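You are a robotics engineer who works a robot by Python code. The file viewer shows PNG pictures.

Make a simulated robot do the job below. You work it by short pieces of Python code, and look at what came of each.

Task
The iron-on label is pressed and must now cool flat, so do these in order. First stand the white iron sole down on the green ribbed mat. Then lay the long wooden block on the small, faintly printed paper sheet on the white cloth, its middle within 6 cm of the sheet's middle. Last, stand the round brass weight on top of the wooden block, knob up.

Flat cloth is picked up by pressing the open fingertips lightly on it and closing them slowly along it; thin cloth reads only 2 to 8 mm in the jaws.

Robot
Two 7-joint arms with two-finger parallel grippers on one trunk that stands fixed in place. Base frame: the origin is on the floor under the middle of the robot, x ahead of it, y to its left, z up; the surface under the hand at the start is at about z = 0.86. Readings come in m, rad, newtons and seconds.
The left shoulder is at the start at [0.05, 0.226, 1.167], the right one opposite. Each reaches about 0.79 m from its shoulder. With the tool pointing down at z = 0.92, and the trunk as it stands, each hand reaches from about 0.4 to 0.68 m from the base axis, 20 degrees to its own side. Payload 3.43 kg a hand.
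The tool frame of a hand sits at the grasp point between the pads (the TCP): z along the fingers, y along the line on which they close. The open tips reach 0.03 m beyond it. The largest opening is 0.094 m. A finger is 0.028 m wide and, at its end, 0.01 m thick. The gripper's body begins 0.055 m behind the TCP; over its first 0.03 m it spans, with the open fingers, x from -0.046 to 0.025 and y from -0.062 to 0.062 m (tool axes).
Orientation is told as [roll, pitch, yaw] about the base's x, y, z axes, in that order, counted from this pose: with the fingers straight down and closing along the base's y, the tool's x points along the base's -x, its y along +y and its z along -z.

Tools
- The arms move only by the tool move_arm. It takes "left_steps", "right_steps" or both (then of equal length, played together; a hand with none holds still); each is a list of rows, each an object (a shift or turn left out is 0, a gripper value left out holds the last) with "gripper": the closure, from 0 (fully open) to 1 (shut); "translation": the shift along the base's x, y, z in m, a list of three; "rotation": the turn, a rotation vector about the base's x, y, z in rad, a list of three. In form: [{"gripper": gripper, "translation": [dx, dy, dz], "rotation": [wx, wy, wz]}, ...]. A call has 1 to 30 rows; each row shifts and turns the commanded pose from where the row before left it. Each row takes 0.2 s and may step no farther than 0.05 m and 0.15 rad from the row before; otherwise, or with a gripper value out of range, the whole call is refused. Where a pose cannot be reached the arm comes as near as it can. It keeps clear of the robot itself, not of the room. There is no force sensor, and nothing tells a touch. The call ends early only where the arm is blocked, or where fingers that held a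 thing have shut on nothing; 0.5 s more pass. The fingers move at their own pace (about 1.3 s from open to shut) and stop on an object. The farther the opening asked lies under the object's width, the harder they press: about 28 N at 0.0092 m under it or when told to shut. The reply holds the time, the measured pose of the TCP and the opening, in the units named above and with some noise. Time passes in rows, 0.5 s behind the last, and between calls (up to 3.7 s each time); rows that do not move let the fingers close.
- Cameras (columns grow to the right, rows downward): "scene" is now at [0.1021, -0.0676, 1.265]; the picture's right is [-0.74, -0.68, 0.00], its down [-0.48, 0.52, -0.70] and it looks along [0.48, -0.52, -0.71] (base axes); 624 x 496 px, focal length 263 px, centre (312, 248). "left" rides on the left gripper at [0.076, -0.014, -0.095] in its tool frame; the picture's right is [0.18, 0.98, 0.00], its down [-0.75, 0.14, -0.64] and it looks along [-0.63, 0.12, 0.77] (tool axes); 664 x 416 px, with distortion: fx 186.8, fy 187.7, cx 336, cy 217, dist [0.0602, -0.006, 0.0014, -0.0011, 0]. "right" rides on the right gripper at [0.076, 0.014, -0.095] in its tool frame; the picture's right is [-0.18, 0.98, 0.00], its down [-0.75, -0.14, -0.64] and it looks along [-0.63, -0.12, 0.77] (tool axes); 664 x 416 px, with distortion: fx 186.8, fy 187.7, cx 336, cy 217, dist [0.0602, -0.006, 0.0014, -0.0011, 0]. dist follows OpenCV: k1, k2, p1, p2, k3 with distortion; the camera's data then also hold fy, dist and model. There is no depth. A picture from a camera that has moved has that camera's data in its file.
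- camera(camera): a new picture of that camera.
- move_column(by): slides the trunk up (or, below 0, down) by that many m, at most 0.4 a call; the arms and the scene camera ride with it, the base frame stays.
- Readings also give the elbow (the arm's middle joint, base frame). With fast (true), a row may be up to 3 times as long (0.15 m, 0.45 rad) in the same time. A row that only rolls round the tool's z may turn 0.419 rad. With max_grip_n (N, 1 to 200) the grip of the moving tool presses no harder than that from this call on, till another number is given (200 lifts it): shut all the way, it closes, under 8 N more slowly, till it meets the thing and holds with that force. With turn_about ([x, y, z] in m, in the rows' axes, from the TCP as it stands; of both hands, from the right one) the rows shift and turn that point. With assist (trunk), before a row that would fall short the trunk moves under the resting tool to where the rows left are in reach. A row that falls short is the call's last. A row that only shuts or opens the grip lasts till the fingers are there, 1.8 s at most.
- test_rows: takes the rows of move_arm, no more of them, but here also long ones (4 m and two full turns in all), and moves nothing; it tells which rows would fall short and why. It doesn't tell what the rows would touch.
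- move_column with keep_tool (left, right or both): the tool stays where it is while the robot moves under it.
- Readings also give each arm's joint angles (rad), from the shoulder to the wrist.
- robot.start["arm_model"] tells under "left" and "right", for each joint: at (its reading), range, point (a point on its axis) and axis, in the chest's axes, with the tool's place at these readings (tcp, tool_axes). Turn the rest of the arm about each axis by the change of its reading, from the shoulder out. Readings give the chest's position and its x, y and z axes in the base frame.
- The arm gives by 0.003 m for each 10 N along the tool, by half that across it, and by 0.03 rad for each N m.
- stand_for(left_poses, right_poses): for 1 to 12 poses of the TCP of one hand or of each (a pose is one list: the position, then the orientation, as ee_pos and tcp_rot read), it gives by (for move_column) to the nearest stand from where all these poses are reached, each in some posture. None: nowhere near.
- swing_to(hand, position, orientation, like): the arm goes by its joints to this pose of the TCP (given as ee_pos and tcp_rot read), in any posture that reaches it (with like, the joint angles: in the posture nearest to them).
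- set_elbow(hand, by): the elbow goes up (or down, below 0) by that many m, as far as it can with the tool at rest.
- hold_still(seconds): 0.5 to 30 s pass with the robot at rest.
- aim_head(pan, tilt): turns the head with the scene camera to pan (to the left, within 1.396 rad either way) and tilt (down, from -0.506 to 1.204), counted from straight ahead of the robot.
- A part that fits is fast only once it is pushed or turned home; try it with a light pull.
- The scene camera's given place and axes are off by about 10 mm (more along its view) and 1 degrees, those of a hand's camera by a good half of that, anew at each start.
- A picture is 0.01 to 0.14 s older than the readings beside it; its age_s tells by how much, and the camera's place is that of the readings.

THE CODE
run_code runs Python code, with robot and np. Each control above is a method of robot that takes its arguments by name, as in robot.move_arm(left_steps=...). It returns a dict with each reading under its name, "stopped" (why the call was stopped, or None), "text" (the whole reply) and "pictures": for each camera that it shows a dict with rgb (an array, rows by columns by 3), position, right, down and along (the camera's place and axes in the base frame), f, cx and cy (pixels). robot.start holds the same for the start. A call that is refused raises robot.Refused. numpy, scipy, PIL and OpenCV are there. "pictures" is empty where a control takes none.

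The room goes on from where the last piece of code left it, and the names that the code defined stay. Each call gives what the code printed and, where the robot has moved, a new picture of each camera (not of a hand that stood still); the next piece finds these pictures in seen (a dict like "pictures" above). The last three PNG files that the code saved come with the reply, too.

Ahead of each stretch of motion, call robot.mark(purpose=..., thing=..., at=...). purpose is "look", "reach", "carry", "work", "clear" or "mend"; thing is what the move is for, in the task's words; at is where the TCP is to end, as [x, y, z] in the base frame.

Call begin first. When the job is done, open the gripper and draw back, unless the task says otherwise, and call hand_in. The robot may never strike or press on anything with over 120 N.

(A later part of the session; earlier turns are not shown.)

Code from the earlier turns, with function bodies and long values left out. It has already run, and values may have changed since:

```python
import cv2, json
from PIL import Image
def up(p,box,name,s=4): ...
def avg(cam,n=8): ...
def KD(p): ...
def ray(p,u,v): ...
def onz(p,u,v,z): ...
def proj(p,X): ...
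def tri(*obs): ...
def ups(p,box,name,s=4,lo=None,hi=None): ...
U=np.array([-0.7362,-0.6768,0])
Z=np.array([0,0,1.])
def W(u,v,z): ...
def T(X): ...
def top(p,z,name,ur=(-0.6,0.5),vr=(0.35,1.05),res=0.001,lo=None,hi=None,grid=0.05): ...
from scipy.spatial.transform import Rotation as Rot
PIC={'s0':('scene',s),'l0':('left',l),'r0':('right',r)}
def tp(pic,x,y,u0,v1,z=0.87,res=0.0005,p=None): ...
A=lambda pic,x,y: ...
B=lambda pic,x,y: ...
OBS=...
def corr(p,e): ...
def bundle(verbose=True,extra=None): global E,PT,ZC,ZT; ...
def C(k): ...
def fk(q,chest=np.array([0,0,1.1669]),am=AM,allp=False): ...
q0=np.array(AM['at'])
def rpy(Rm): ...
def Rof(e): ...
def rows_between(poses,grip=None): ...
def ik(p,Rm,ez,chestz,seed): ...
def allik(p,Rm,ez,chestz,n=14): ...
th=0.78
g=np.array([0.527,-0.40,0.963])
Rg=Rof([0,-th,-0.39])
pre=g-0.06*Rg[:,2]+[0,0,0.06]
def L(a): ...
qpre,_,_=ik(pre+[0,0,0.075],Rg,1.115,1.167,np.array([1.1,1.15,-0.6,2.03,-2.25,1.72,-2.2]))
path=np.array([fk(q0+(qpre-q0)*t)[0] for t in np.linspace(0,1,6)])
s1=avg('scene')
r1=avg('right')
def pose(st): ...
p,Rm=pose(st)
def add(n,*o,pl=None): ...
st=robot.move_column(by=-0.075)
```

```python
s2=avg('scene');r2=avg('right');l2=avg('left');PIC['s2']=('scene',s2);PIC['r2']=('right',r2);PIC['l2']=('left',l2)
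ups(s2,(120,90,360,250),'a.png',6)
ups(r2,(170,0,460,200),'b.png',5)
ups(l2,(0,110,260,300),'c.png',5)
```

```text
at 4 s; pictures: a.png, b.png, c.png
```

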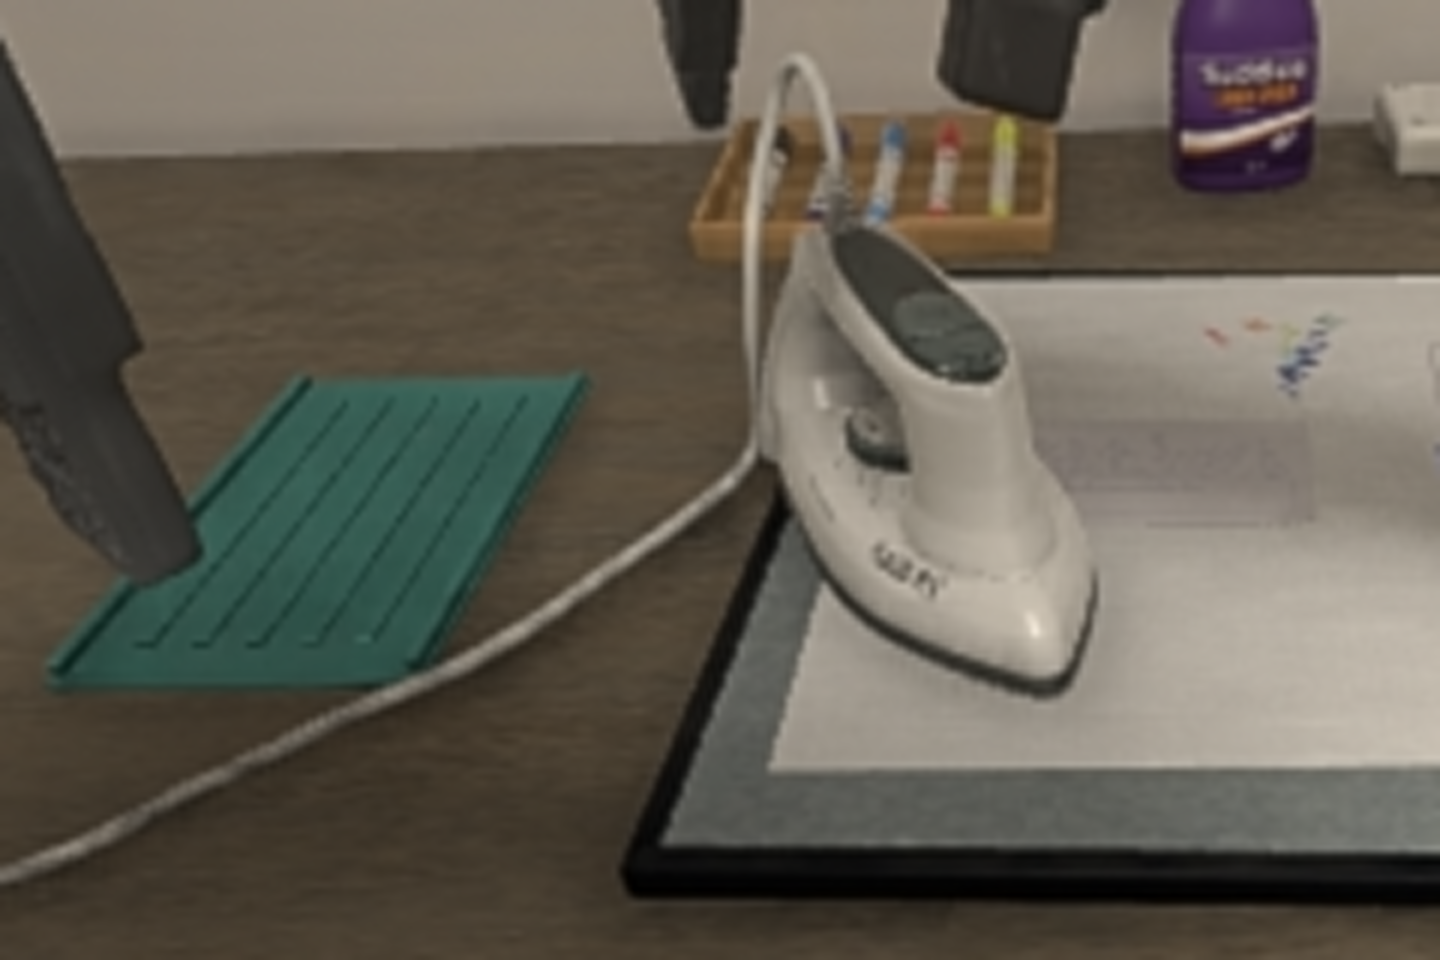

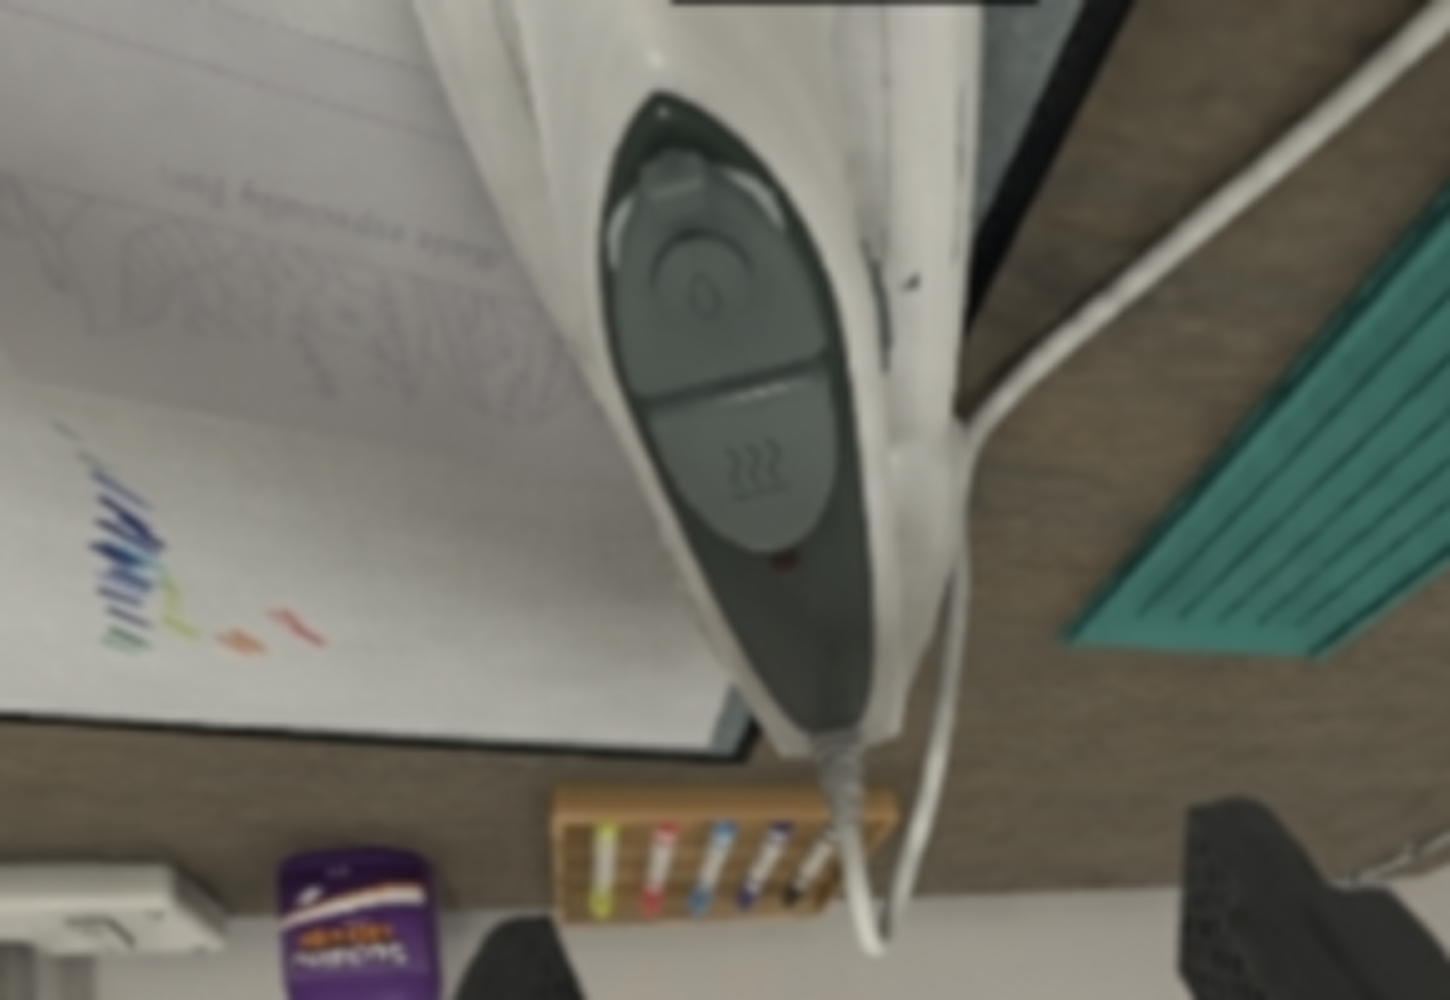

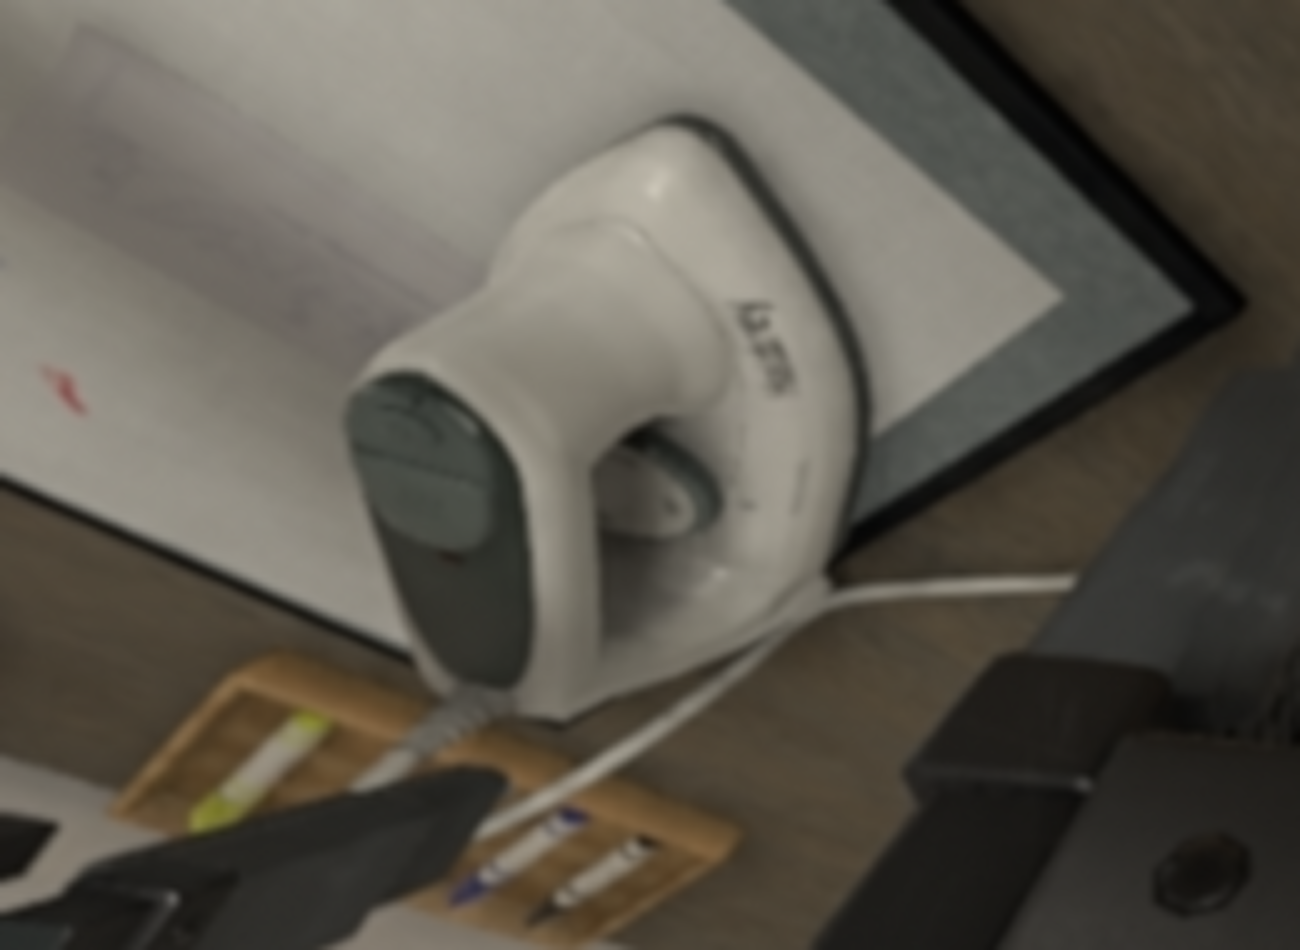

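```python
a_=lambda x,y:('s2',120+x/6,90+y/6); b_=lambda x,y:('r2',170+x/5,y/5); c_=lambda x,y:('l2',x/5,110+y/5)
add('cloth',a_(768,771),c_(1064,296));add('grey',a_(660,846),c_(1192,309));add('sheetNR',a_(1318,526),c_(78,22))
add('red',a_(1215,335),b_(298,627),c_(64,391));add('orange',a_(1256,324),b_(240,643));add('green',a_(1333,321),b_(123,641))
add('tip',a_(1052,696),c_(672,115));add('hfront',a_(984,382),b_(658,90),c_(395,371));add('hrear',a_(852,231),b_(833,732),c_(482,688))
add('btnrear',a_(912,293),b_(776,551),c_(447,550));add('lamp',b_(783,558),c_(452,555));add('logo',a_(908,568),c_(764,350))
add('matFR',a_(594,378),b_(1060,641));add('matFL',a_(295,378),b_(1325,657));add('matNL',a_(45,690));add('greyFL',b_(735,750))
add('arrow',b_(911,283),c_(747,505),a_(837,467))
add('rearL',b_(899,738),c_(564,722),('r1',260+497/6,576/6))
add('rearR',b_(781,755),('r1',260+355/6,602/6))
add('rib5far',a_(528,396),b_(1140,611),('r1',260+795/6,535/6))
add('rib1far',a_(348,399),b_(1293,624),('r1',260+985/6,560/6))
add('dial',a_(870,426),c_(672,508))
bundle()
```

```text
cost 60.46100952835609 n 159 zc,zt [0.8784 0.8667] [0.0025 0.004 ]
{'scene': array([ 0.0043,  0.0065, -0.0038,  0.0115, -0.0119,  0.0012]), 'left': array([-0.0014, -0.0016,  0.0046,  0.0046, -0.0079, -0.006 ]), 'right': array([ 0.0009,  0.0044, -0.0063,  0.007 , -0.0036, -0.0139])}
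cloth [ 0.4535 -0.2686  0.8783] T [-0.1521  0.5047] sd [0.0022 0.0026 0.0026] [0.4, 0.4, 0.1, 0.2, 0.1]
grey [ 0.449  -0.2253  0.8783] T [-0.1781  0.4697] sd [0.0022 0.0025 0.0026] [0.2, 0.7, 0.1, 0.2, 0.6]
sheetNR [ 0.4201 -0.5047  0.8786] T [0.0323 0.6559] sd [0.0019 0.003  0.0026] [0.3, 0.8, 0.4, 1.1]
red [ 0.5618 -0.6074  0.8784] T [-0.0025  0.8274] sd [0.0022 0.0033 0.0026] [0.2, 0.2, 0.3, 0.6, 0.4, 0.3]
orange [ 0.5557 -0.6289  0.8784] T [0.0166 0.8391] sd [0.0022 0.0034 0.0026] [0.1, 0.1, 0.2, 0.5, 0.5]
green [ 0.5341 -0.6558  0.8782] T [0.0506 0.8443] sd [0.0021 0.0034 0.0026] [0.3, 0.1, 0.5, 0.4, 0.4]
face0 [ 0.4166 -0.5914  0.8782] T [0.0936 0.7174] sd [0.0018 0.003  0.0026] [0.3, 0.2, 0.1]
face1 [ 0.4153 -0.626   0.8784] T [0.118  0.7419] sd [0.002  0.0032 0.0026] [0.2, 0.1]
face2 [ 0.3855 -0.633   0.8784] T [0.1446 0.727 ] sd [0.0019 0.0032 0.0026] [0.2, 0.1]
star [ 0.397  -0.6054  0.8784] T [0.1174 0.7144] sd [0.002  0.0031 0.0026] [0.1, 0.1]
greyFR [ 0.292  -0.941   0.8783] T [0.4219 0.8904] sd [0.0016 0.0045 0.0026] [0.2, 0.1]
tip [ 0.4113 -0.3547  0.8842] T [-0.0627  0.5395] sd [0.0025 0.0032 0.0037] [0.7, 2.1, 0.6, 0.9, 4.9]
hfront [ 0.4498 -0.3692  0.9731] T [-0.0813  0.5762] sd [0.0019 0.0026 0.0026] [0.7, 3.1, 0.4, 0.3, 0.3, 1.5]
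hrear [ 0.5821 -0.4236  0.9697] T [-0.1418  0.7058] sd [0.0028 0.003  0.0025] [0.4, 0.7, 0.5, 0.4, 0.1, 0.5]
btnrear [ 0.5131 -0.3963  0.973 ] T [-0.1096  0.639 ] sd [0.0022 0.0027 0.0025] [1.8, 1.6, 0.8, 0.5, 1.1, 0.3, 2.3]
lamp [ 0.5202 -0.3991  0.9696] T [-0.1129  0.6459] sd [0.0022 0.0027 0.0025] [0.8, 0.3, 1.1, 0.7, 0.5]
logo [ 0.4767 -0.3493  0.9049] T [-0.1145  0.5797] sd [0.0027 0.0032 0.0033] [0.1, 0.6, 0.3, 0.8, 0.1]
wdisc [ 0.2192 -0.4919  0.8858] T [0.1715 0.5105] sd [0.0021 0.0041 0.0053] [0.1, 0.1]
wknob [ 0.2161 -0.4823  0.9146] T [0.1673 0.5013] sd [0.0021 0.0039 0.005 ] [0.5, 0.3]
bNL [ 0.2633 -0.6689  0.9238] T [0.2589 0.6707] sd [0.0025 0.0074 0.0062] [0.5, 0.3]
bNR [ 0.2229 -0.709   0.9225] T [0.3158 0.6728] sd [0.002  0.0081 0.0063] [0.1, 0.1]
bFL [ 0.3869 -0.8033  0.9243] T [0.2589 0.8532] sd [0.0056 0.0126 0.008 ] [0.8, 0.5]
bFR [ 0.3487 -0.8485  0.9201] T [0.3175 0.8607] sd [0.0048 0.0136 0.0082] [0.4, 0.2]
bbase [ 0.2585 -0.671   0.8785] T [0.2639 0.669 ] sd [0.0017 0.0032 0.0026] [0.5, 0.3]
matNR [ 0.5986 -0.223   0.8661] T [-0.2898  0.5693] sd [0.0049 0.0031 0.0041] [0.4, 0.4]
matNL [ 0.694  -0.1332  0.8666] T [-0.4207  0.5678] sd [0.0064 0.0031 0.0042] [0.4, 0.4, 0.2]
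boardNL [ 0.4502 -0.2102  0.8673] T [-0.1892  0.4594] sd [0.0031 0.0028 0.0039] [0.2, 0.7, 1.0]
greyFL [ 0.7322 -0.5505  0.8782] T [-0.1665  0.9008] sd [0.0037 0.0036 0.0026] [0.4, 0.2, 0.9]
lblFR [ 0.4363 -0.7049  0.8784] T [0.1558 0.8142] sd [0.0017 0.0032 0.0026] [0.0, 0.0]
lblFL [ 0.4824 -0.6646  0.8785] T [0.0946 0.8158] sd [0.0019 0.0032 0.0026] [0.2, 0.2]
matFR [ 0.7717 -0.4054  0.863 ] T [-0.2937  0.8208] sd [0.0068 0.0036 0.0046] [0.5, 0.2, 0.1, 0.6]
matFL [ 0.8683 -0.3088  0.8668] T [-0.4302  0.815 ] sd [0.0071 0.0031 0.0043] [0.6, 0.3, 0.2, 0.7]
arrow [ 0.5434 -0.3758  0.9101] T [-0.1457  0.6444] sd [0.0027 0.0028 0.003 ] [0.1, 0.3, 0.5]
rearL [ 0.6054 -0.4154  0.9652] T [-0.1646  0.7155] sd [0.0031 0.003  0.0027] [0.2, 0.5, 0.3]
rearR [ 0.5932 -0.4464  0.9642] T [-0.1346  0.7301] sd [0.0052 0.0039 0.0041] [0.1, 0.1]
rib5far [ 0.7725 -0.3715  0.8651] T [-0.3173  0.7963] sd [0.0069 0.0032 0.0047] [0.3, 0.6, 0.4]
rib1far [ 0.8365 -0.3173  0.8624] T [-0.4011  0.7997] sd [0.0074 0.0031 0.0046] [0.2, 0.6, 0.5]
dial [ 0.5363 -0.3865  0.9231] T [-0.1332  0.6475] sd [0.0063 0.0064 0.0053] [0.2, 0.1]
at 4 s; pictures: none, as the robot has not moved
```

```python
ax=np.array([np.cos(-0.39),np.sin(-0.39),0]);lat=np.cross(Z,ax)
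O=PT['lamp'].copy();O[2]=0
def plane(p,o,e1,e2,r1_,r2_,res=0.00025,grid=0.02):
    a=np.arange(*r1_,res);b=np.arange(r2_[1],r2_[0],-res);aa,bb=np.meshgrid(a,b)
    q=proj(p,o+aa[...,None]*e1+bb[...,None]*e2).astype(np.float32)-0.5
    im=np.clip(cv2.remap(np.asarray(p['rgb']).astype(np.float32)*1.3,q[...,0],q[...,1],cv2.INTER_CUBIC),0,255).astype(np.uint8).copy()
    for u in np.arange(np.ceil(r1_[0]/grid)*grid,r1_[1],grid):
        for v in np.arange(np.ceil(r2_[0]/grid)*grid,r2_[1],grid):
            cv2.drawMarker(im,(int(round((u-r1_[0])/res)),int(round((r2_[1]-v)/res))),(255,0,0),cv2.MARKER_CROSS,5,1)
            cv2.putText(im,'%.2f'%v,(0,int((r2_[1]-v)/res)+4),0,0.35,(255,255,0),1)
        cv2.putText(im,'%.2f'%u,(int((u-r1_[0])/res)-15,12),0,0.35,(255,255,0),1)
    return im
Image.fromarray(np.vstack([plane(C(k),O+0.016*lat,ax,Z,(-0.14,0.14),(0.87,1.02)) for k in ['l2','s2']])).save('a.png')
Image.fromarray(np.vstack([plane(C(k),O+0.96*Z,ax,lat,(-0.14,0.14),(-0.07,0.07)) for k in ['r2','r1']])).save('b.png')
Image.fromarray(np.vstack([plane(C(k),O+0.88*Z,ax,lat,(-0.14,0.14),(-0.07,0.07)) for k in ['l2','r0']])).save('c.png')
cur=pose(st)
for yaw,v,u in [(-0.76,0.695,-0.357),(-0.78,0.70,-0.358),(-0.80,0.705,-0.358),(-0.827,0.705,-0.358),(-0.74,0.705,-0.358),(-0.70,0.70,-0.358)]:
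    g=O+0.008*ax+0.962*Z
    pl=W(u,v,0.952);Rp=Rof([0,-th,yaw]);w=pl-0.19*Rp[:,2]
    a=robot.test_rows(right_steps=rows_between([cur,(g,Rg),(g+[0,0,0.04],Rg),(pl+[0,0,0.05],Rp),(pl,Rp)]))
    print(yaw,v,w,np.linalg.norm(w-[0.05,-0.2256,1.091]),a['text'])
```

```text
-0.76 0.695 [ 0.6363 -0.178   1.0871] 0.5882877757256946 every row is in reach
-0.78 0.7 [ 0.6423 -0.1791  1.0871] 0.5941627812231759 every row is in reach
-0.8 0.705 [ 0.6476 -0.1809  1.0871] 0.5992919131305728 every row is in reach
-0.827 0.705 [ 0.6502 -0.1784  1.0871] 0.6020955308999656 right hand would fall short: row 3 (row 3: the arm is stretched; short by 0.003 m and 0.0 rad; no clear posture reaches the last pose from here; it does with the tool turned by [0.244, -0.279, 0.367] rad about the base axes; with assist the robot looks for a place from which the rows are in reach)
-0.74 0.705 [ 0.642  -0.1866  1.0871] 0.5933216011659802 every row is in reach
-0.7 0.7 [ 0.6351 -0.187   1.0871] 0.5864064187473326 every row is in reach
at 4 s; pictures: scene, a.png, b.png, c.png
```

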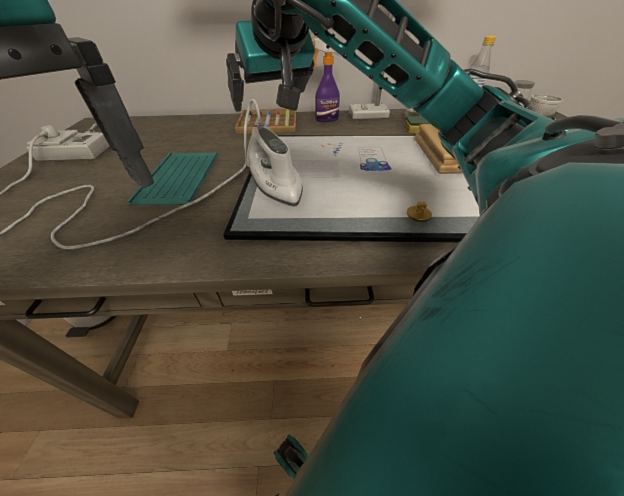

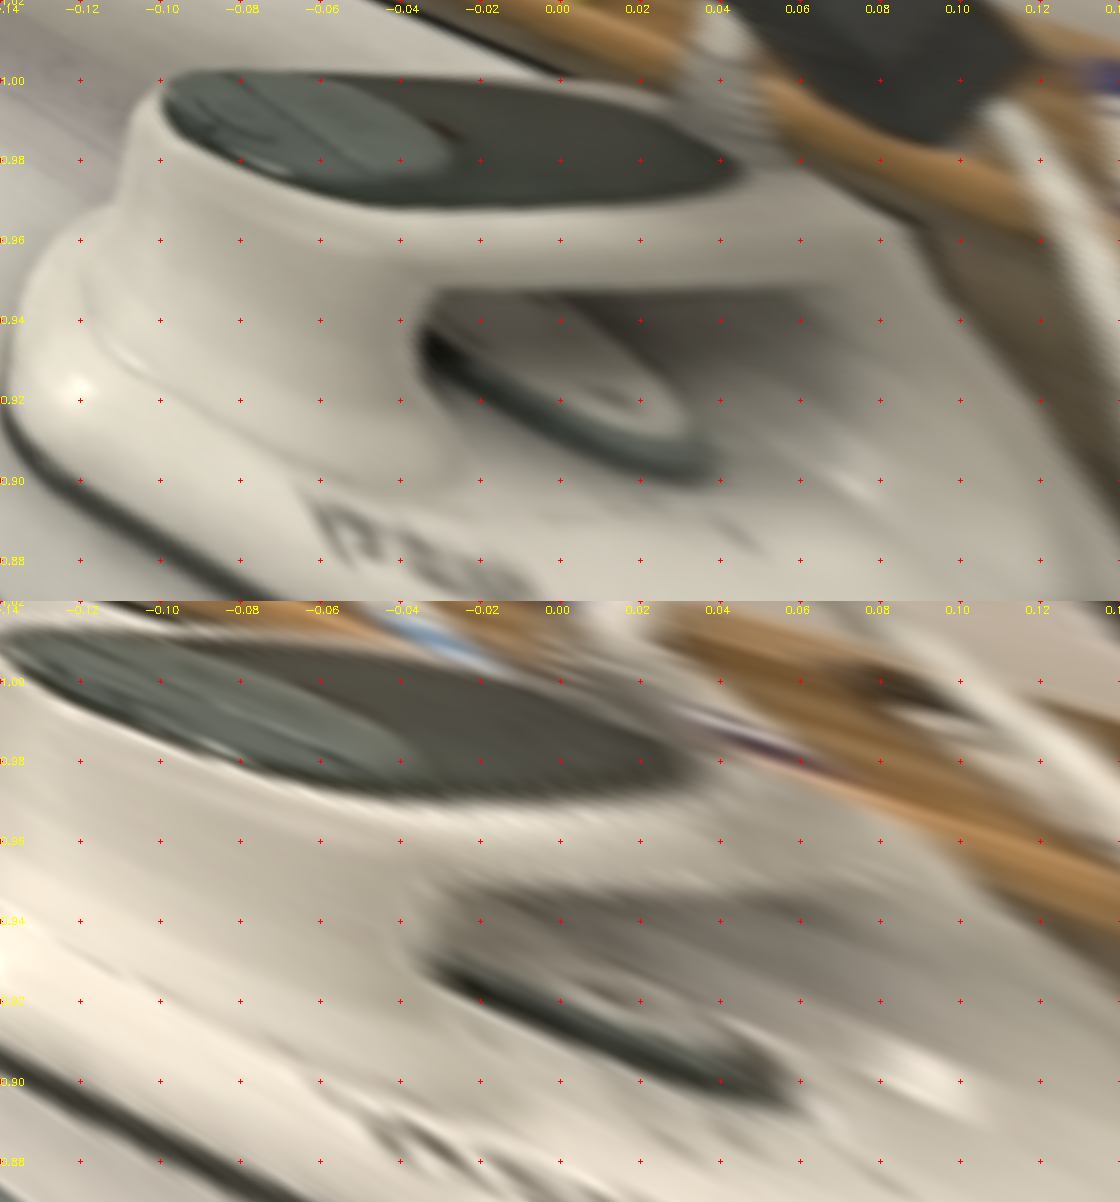

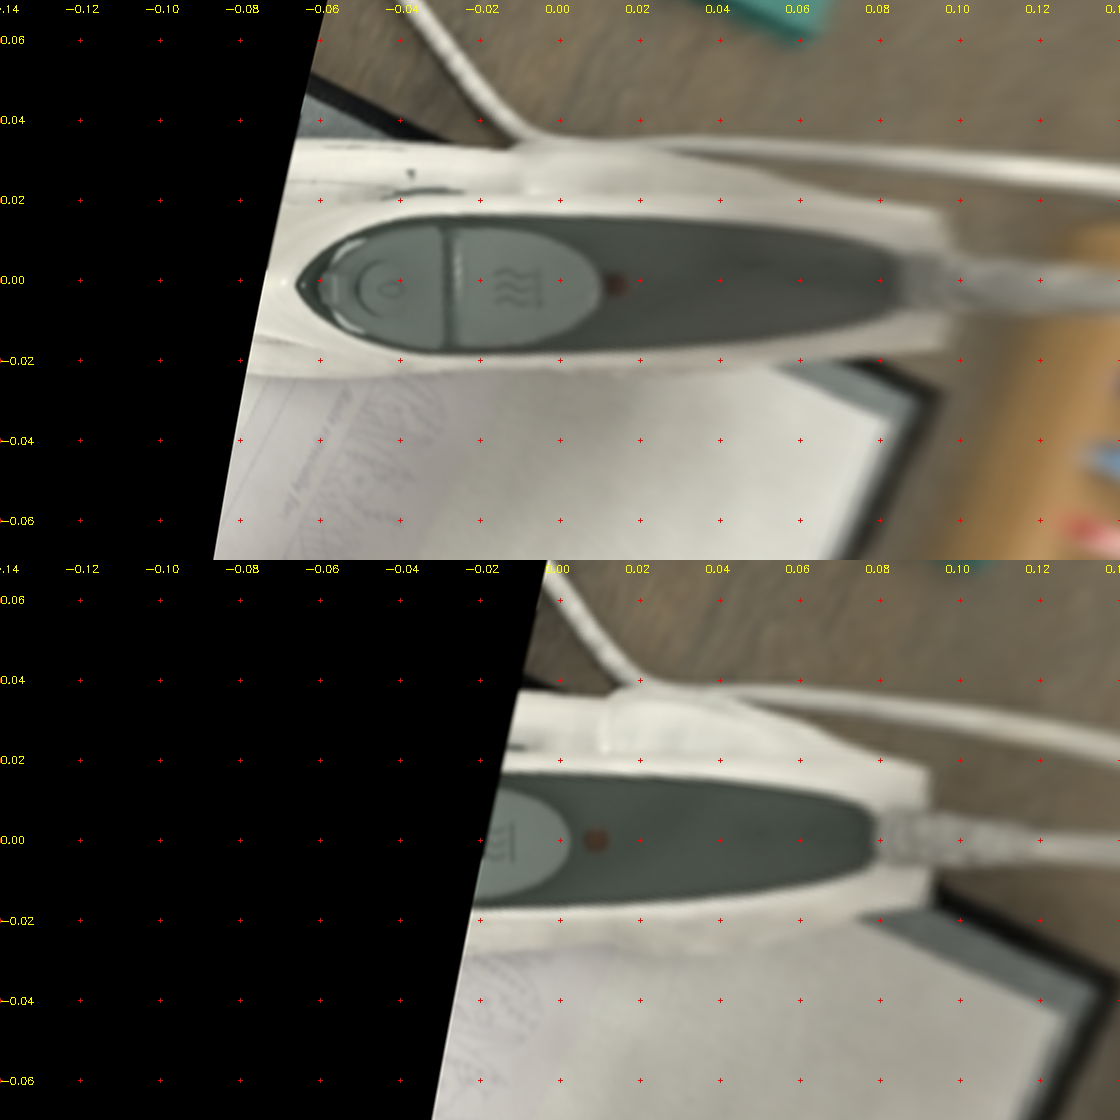

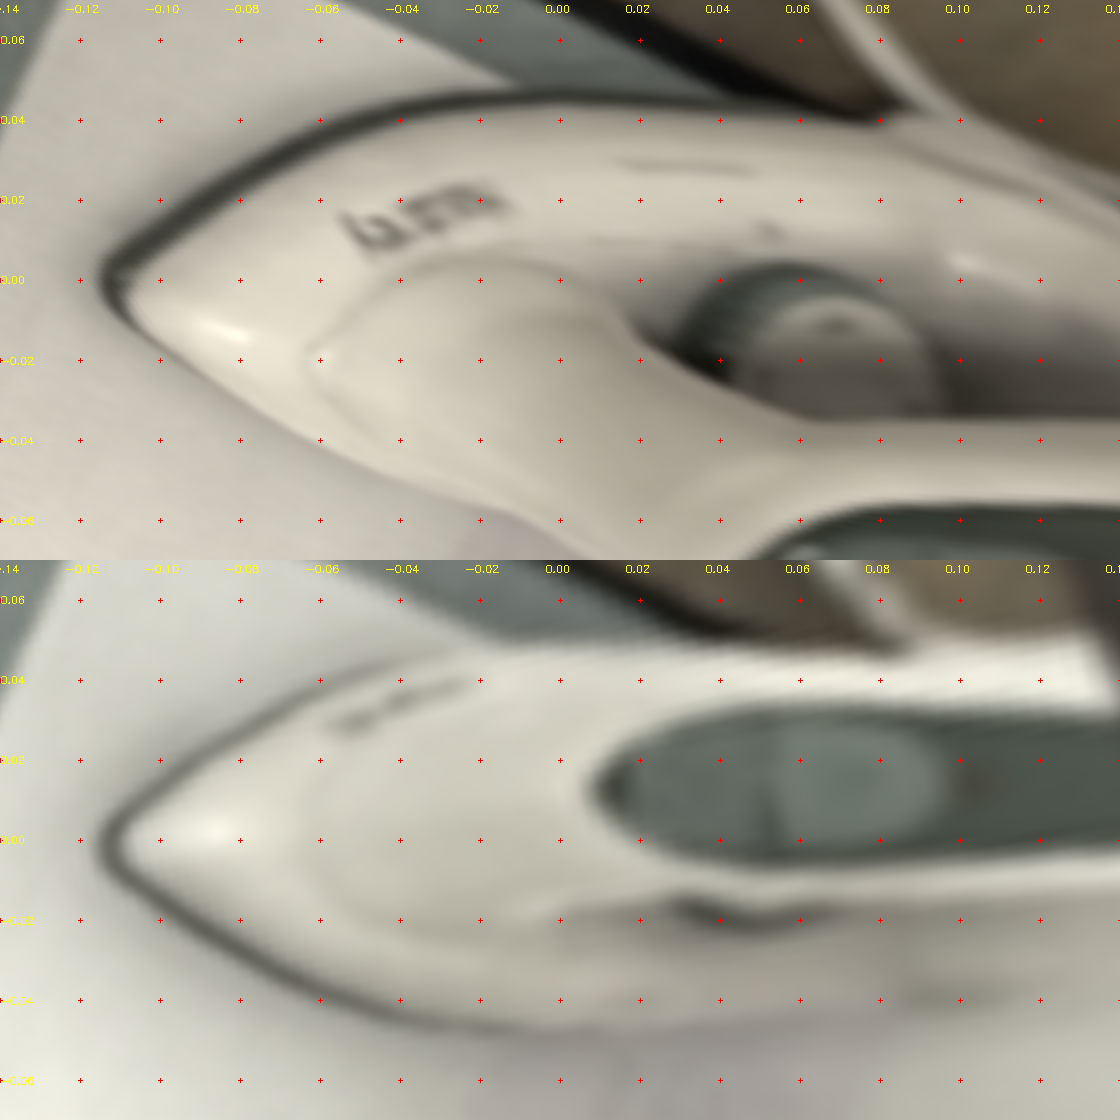

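```python
def dens(P,n=30):
    P=np.array(P,float);return np.vstack([np.linspace(a,b,n) for a,b in zip(P[:-1],P[1:])])
cs=dens([a_(x,y)[1:] for x,y in [(795,60),(778,85),(765,140),(752,200),(750,300),(757,400),(752,450),(735,480),(660,535),(560,603),(420,680),(230,772),(0,875)]])
cl=dens([('l0',x/4,80+y/4)[1:] for x,y in [(448,650),(460,670),(490,668),(560,640),(640,595),(700,550),(740,520),(790,513),(920,510)]])
for x,y in [(877,945),(895,910),(920,830),(940,740),(955,640),(960,540),(970,455),(1000,405),(1100,315),(1250,185),(1400,55)]:
    o,d=ray(C('r2'),*b_(x,y)[1:]);ts=np.linspace(0.12,0.5,400);X=o+ts[:,None]*d;X=X[X[:,2]>0.86]
    e1=np.linalg.norm(proj(C('s2'),X)[:,None]-cs,axis=2).min(1);e2=np.linalg.norm(proj(C('l0'),X)[:,None]-cl,axis=2).min(1)
    i=np.argmin(e1**2+np.minimum(e2,4)**2);print(T(X[i]),'s,lat',round((X[i]-O)@ax,3),round((X[i]-O)@lat,3),e1[i].round(1),e2[i].round(1))
```

```text
[-0.16    0.7385  1.0167] s,lat 0.104 0.003 0.3 0.8
[-0.1679  0.7405  1.0057] s,lat 0.109 0.01 0.5 0.1
[-0.1774  0.7365  0.9827] s,lat 0.109 0.02 0.5 0.3
[-0.183   0.7272  0.9593] s,lat 0.103 0.029 0.6 0.4
[-0.1855  0.7155  0.9359] s,lat 0.094 0.036 0.4 0.3
[-0.1874  0.709   0.9108] s,lat 0.089 0.041 0.4 0.2
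[-0.1913  0.7046  0.8891] s,lat 0.086 0.046 0.4 0.2
[-0.2005  0.7011  0.8764] s,lat 0.087 0.056 0.1 0.0
[-0.2185  0.6786  0.8696] s,lat 0.074 0.082 0.3 0.2
[-0.235   0.6446  0.8699] s,lat 0.051 0.111 0.4 0.5
[-0.2381  0.6115  0.8815] s,lat 0.022 0.128 0.6 2.5
at 4 s; pictures: none, as the robot has not moved
```

```python
from scipy.spatial.transform import Slerp
def bez(P,t):
    P=[np.array(p,float) for p in P]
    while len(P)>1: P=[a+(b-a)*t for a,b in zip(P[:-1],P[1:])]
    return P[0]
def ss(t): t=np.clip(t,0,1);return t*t*(3-2*t)
def curve(P,Ra,Rb,n,rw=(0,1),grip=None):
    rv=Rot.from_matrix(Rb@Ra.T).as_rotvec();poses=[]
    for t in np.linspace(0,1,n+1):
        poses.append((bez(P,ss(t)*0.7+0.3*t),Rot.from_rotvec(rv*ss((t-rw[0])/(rw[1]-rw[0]))).as_matrix()@Ra))
    rows=rows_between(poses)
    if grip is not None:
        for i,r_ in enumerate(rows): r_['gripper']=float(grip[0]+(grip[1]-grip[0])*(i+1)/n)
    return rows,poses
def show(st):
    print({k:st[k] for k in ['stopped','t','right_ee_pos','right_tcp_rot','right_grip_width','right_joint angles','right_elbow','chest position']})
g=O-0.003*ax+0.964*Z
cmd=(pre.copy(),Rg)
rows,poses=curve([pre,g-0.012*ax+0.04*Z,g],Rg,Rg,6,grip=(0,0.25))
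robot.mark(purpose='reach',thing='white iron',at=L(g))
st=robot.move_arm(right_steps=rows);show(st);print(g)
ups(avg('scene',4),(200,60,380,230),'a.png',6);ups(avg('left',4),(0,110,260,300),'c.png',5)
```

```text
{'stopped': None, 't': 5.6, 'right_ee_pos': [0.518, -0.3977, 0.9621], 'right_tcp_rot': [0.007, -0.779, -0.392], 'right_grip_width': 0.0708, 'right_joint angles': [0.846, 1.183, -0.681, 1.965, -2.388, 1.417, -2.154], 'right_elbow': [0.1532, -0.504, 1.0191], 'chest position': [-0.0005, -0.0007, 1.0905]}
[ 0.5175 -0.398   0.964 ]
at 6 s; pictures: scene, right, a.png, c.png
```

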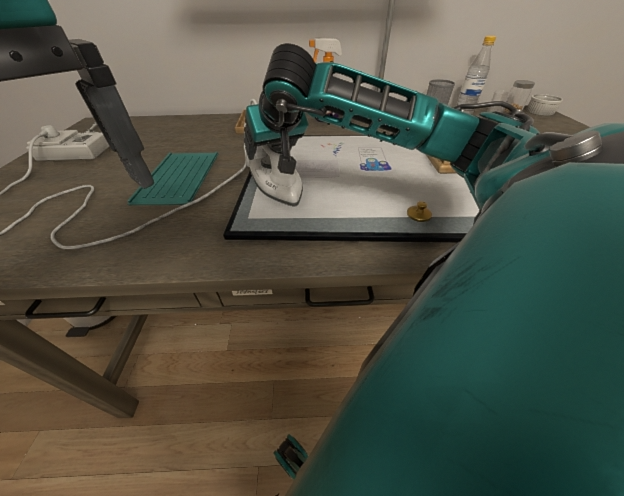

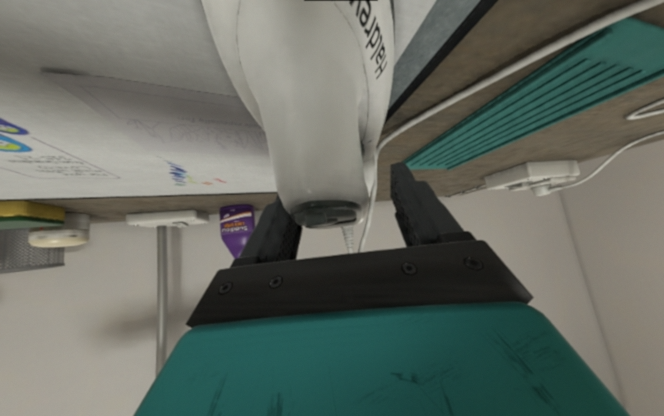

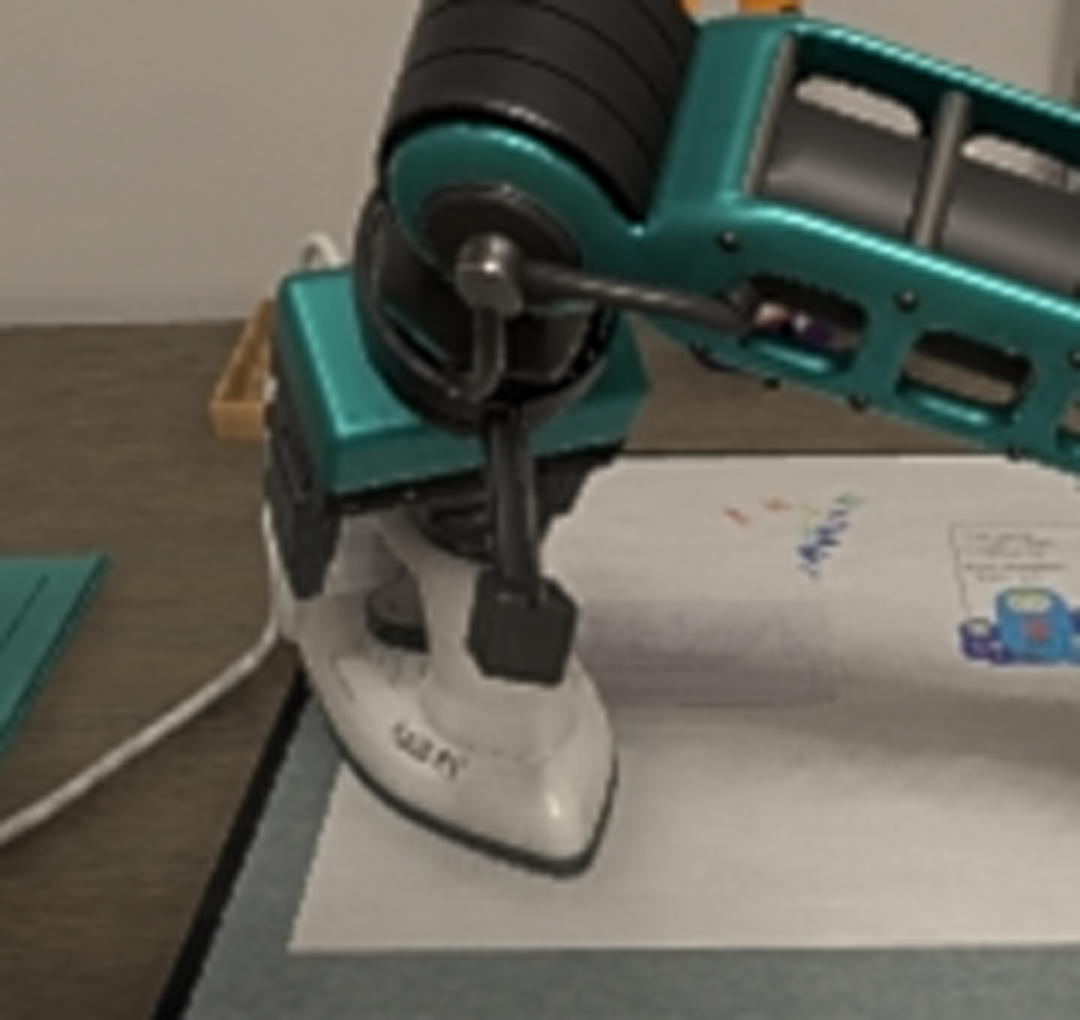

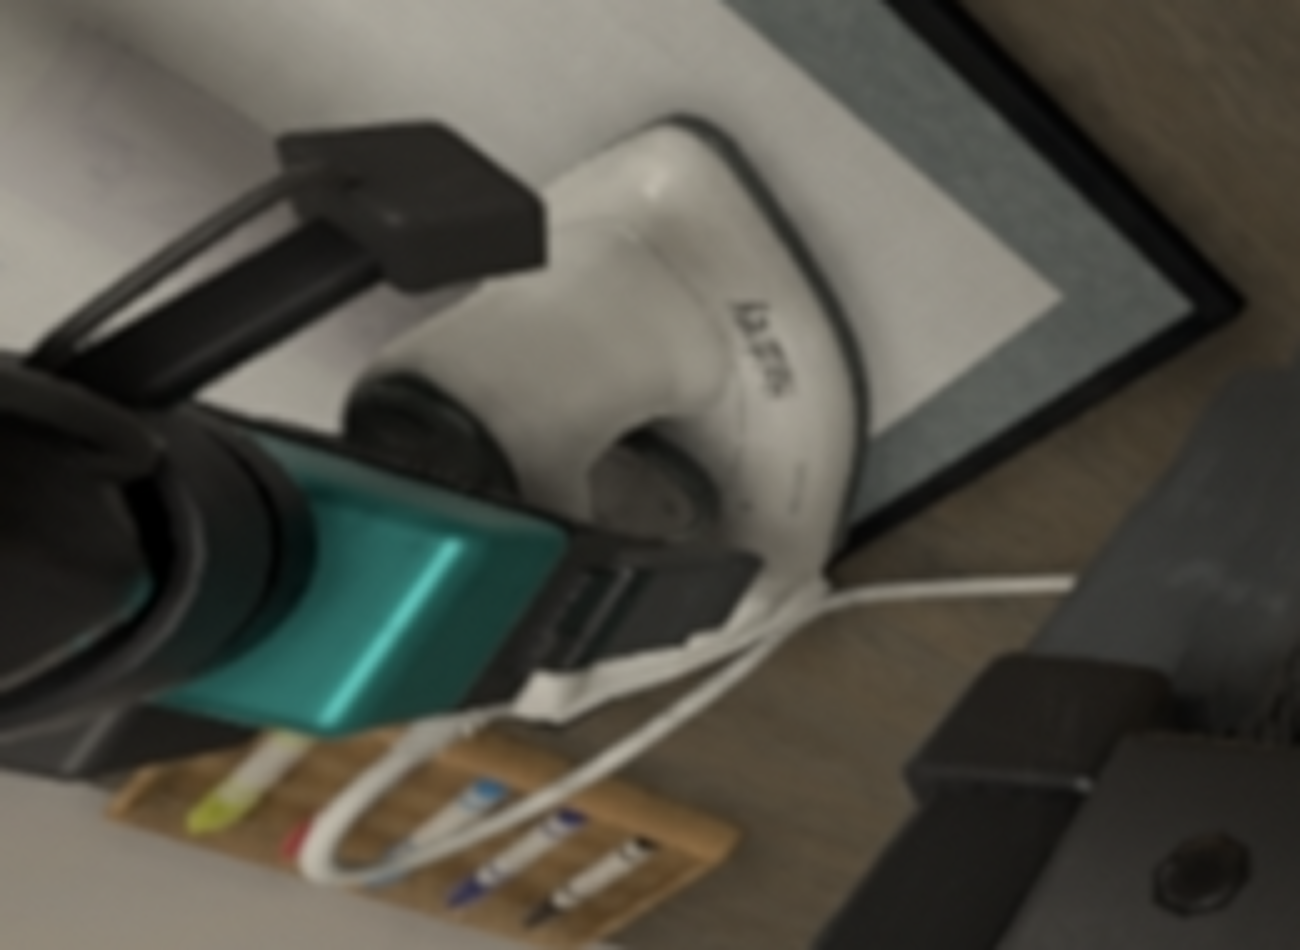

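```python
r3=avg('right',4);st3=st
st=robot.move_arm(right_steps=[{'gripper':1.0}]);show(st);stg=st
r4=avg('right',4)
assert 0.025<st['right_grip_width']<0.05
pl=W(-0.358,0.695,0.955);Rp=Rof([0,-th,-0.78])
robot.mark(purpose='carry',thing='white iron',at=L(pl))
up1=g+0.045*Z-0.008*U
rows,_=curve([g,g+0.035*Z,up1],Rg,Rg,4)
st=robot.move_arm(right_steps=rows);show(st)
r5=avg('right',4)
Image.fromarray(np.hstack([cv2.resize(x['rgb'][0:280,180:480],None,fx=2,fy=2) for x in (r3,r4,r5)]).astype(np.uint8)).save('b.png')
ups(avg('scene',4),(120,60,360,250),'a.png',5)
```

```text
{'stopped': None, 't': 6.8, 'right_ee_pos': [0.5177, -0.3981, 0.9622], 'right_tcp_rot': [0.005, -0.778, -0.393], 'right_grip_width': 0.0458, 'right_joint angles': [0.845, 1.185, -0.679, 1.967, -2.386, 1.415, -2.154], 'right_elbow': [0.1553, -0.499, 1.0183], 'chest position': [-0.0005, -0.0007, 1.0905]}
{'stopped': None, 't': 8.2, 'right_ee_pos': [0.5245, -0.3926, 1.0075], 'right_tcp_rot': [-0.002, -0.779, -0.388], 'right_grip_width': 0.0457, 'right_joint angles': [0.984, 1.124, -0.665, 1.932, -2.342, 1.548, -2.222], 'right_elbow': [0.1771, -0.4951, 1.0241], 'chest position': [0.0009, -0.0012, 1.0914]}
at 8 s; pictures: scene, right, b.png, a.png
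```

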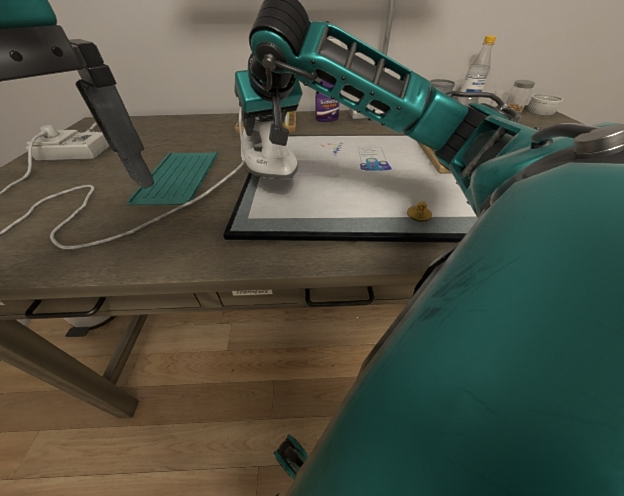

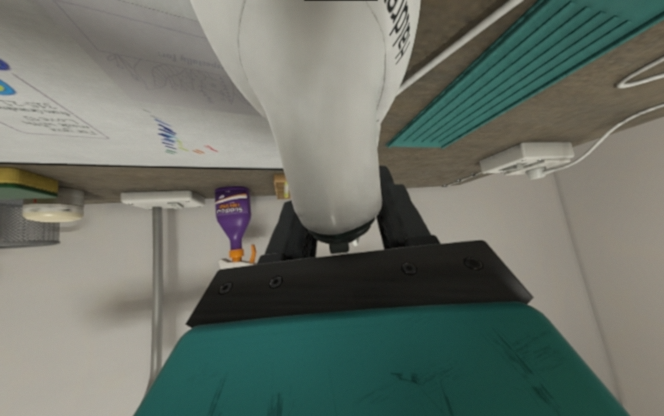

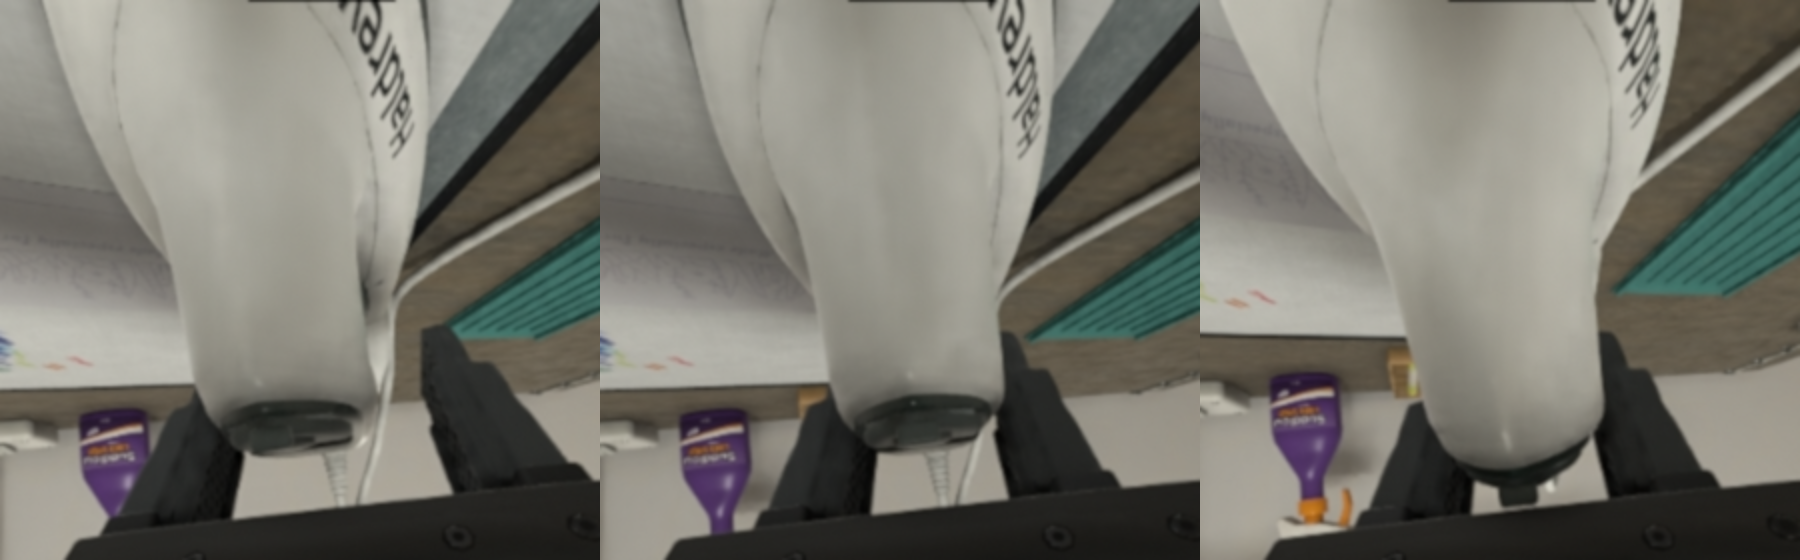

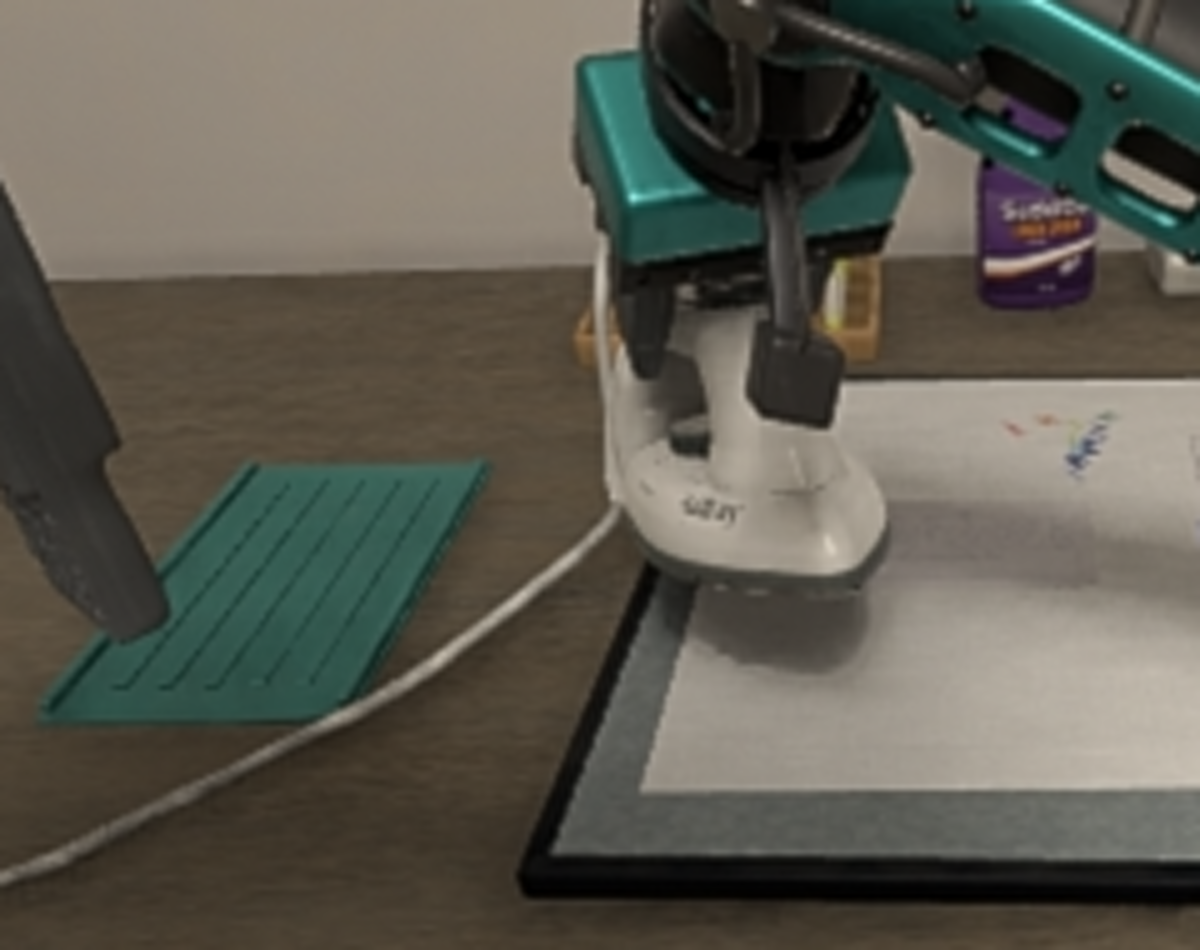

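```python
s5=avg('scene');l5=avg('left');r6=avg('right');st5=st
print(np.abs(r6['rgb']-r5['rgb']).mean())
ups(l5,(0,110,260,300),'c.png',5)
ups(s5,(220,90,340,210),'a.png',9)
Image.fromarray(np.clip(np.hstack([cv2.resize(x['rgb'][0:280,260:440]*1.5,None,fx=3.5,fy=3.5,interpolation=cv2.INTER_CUBIC) for x in (r3,r4,r6)]),0,255).astype(np.uint8)).save('b.png')
```

```text
4.0149276492991195
at 8 s; pictures: c.png, a.png, b.png
```

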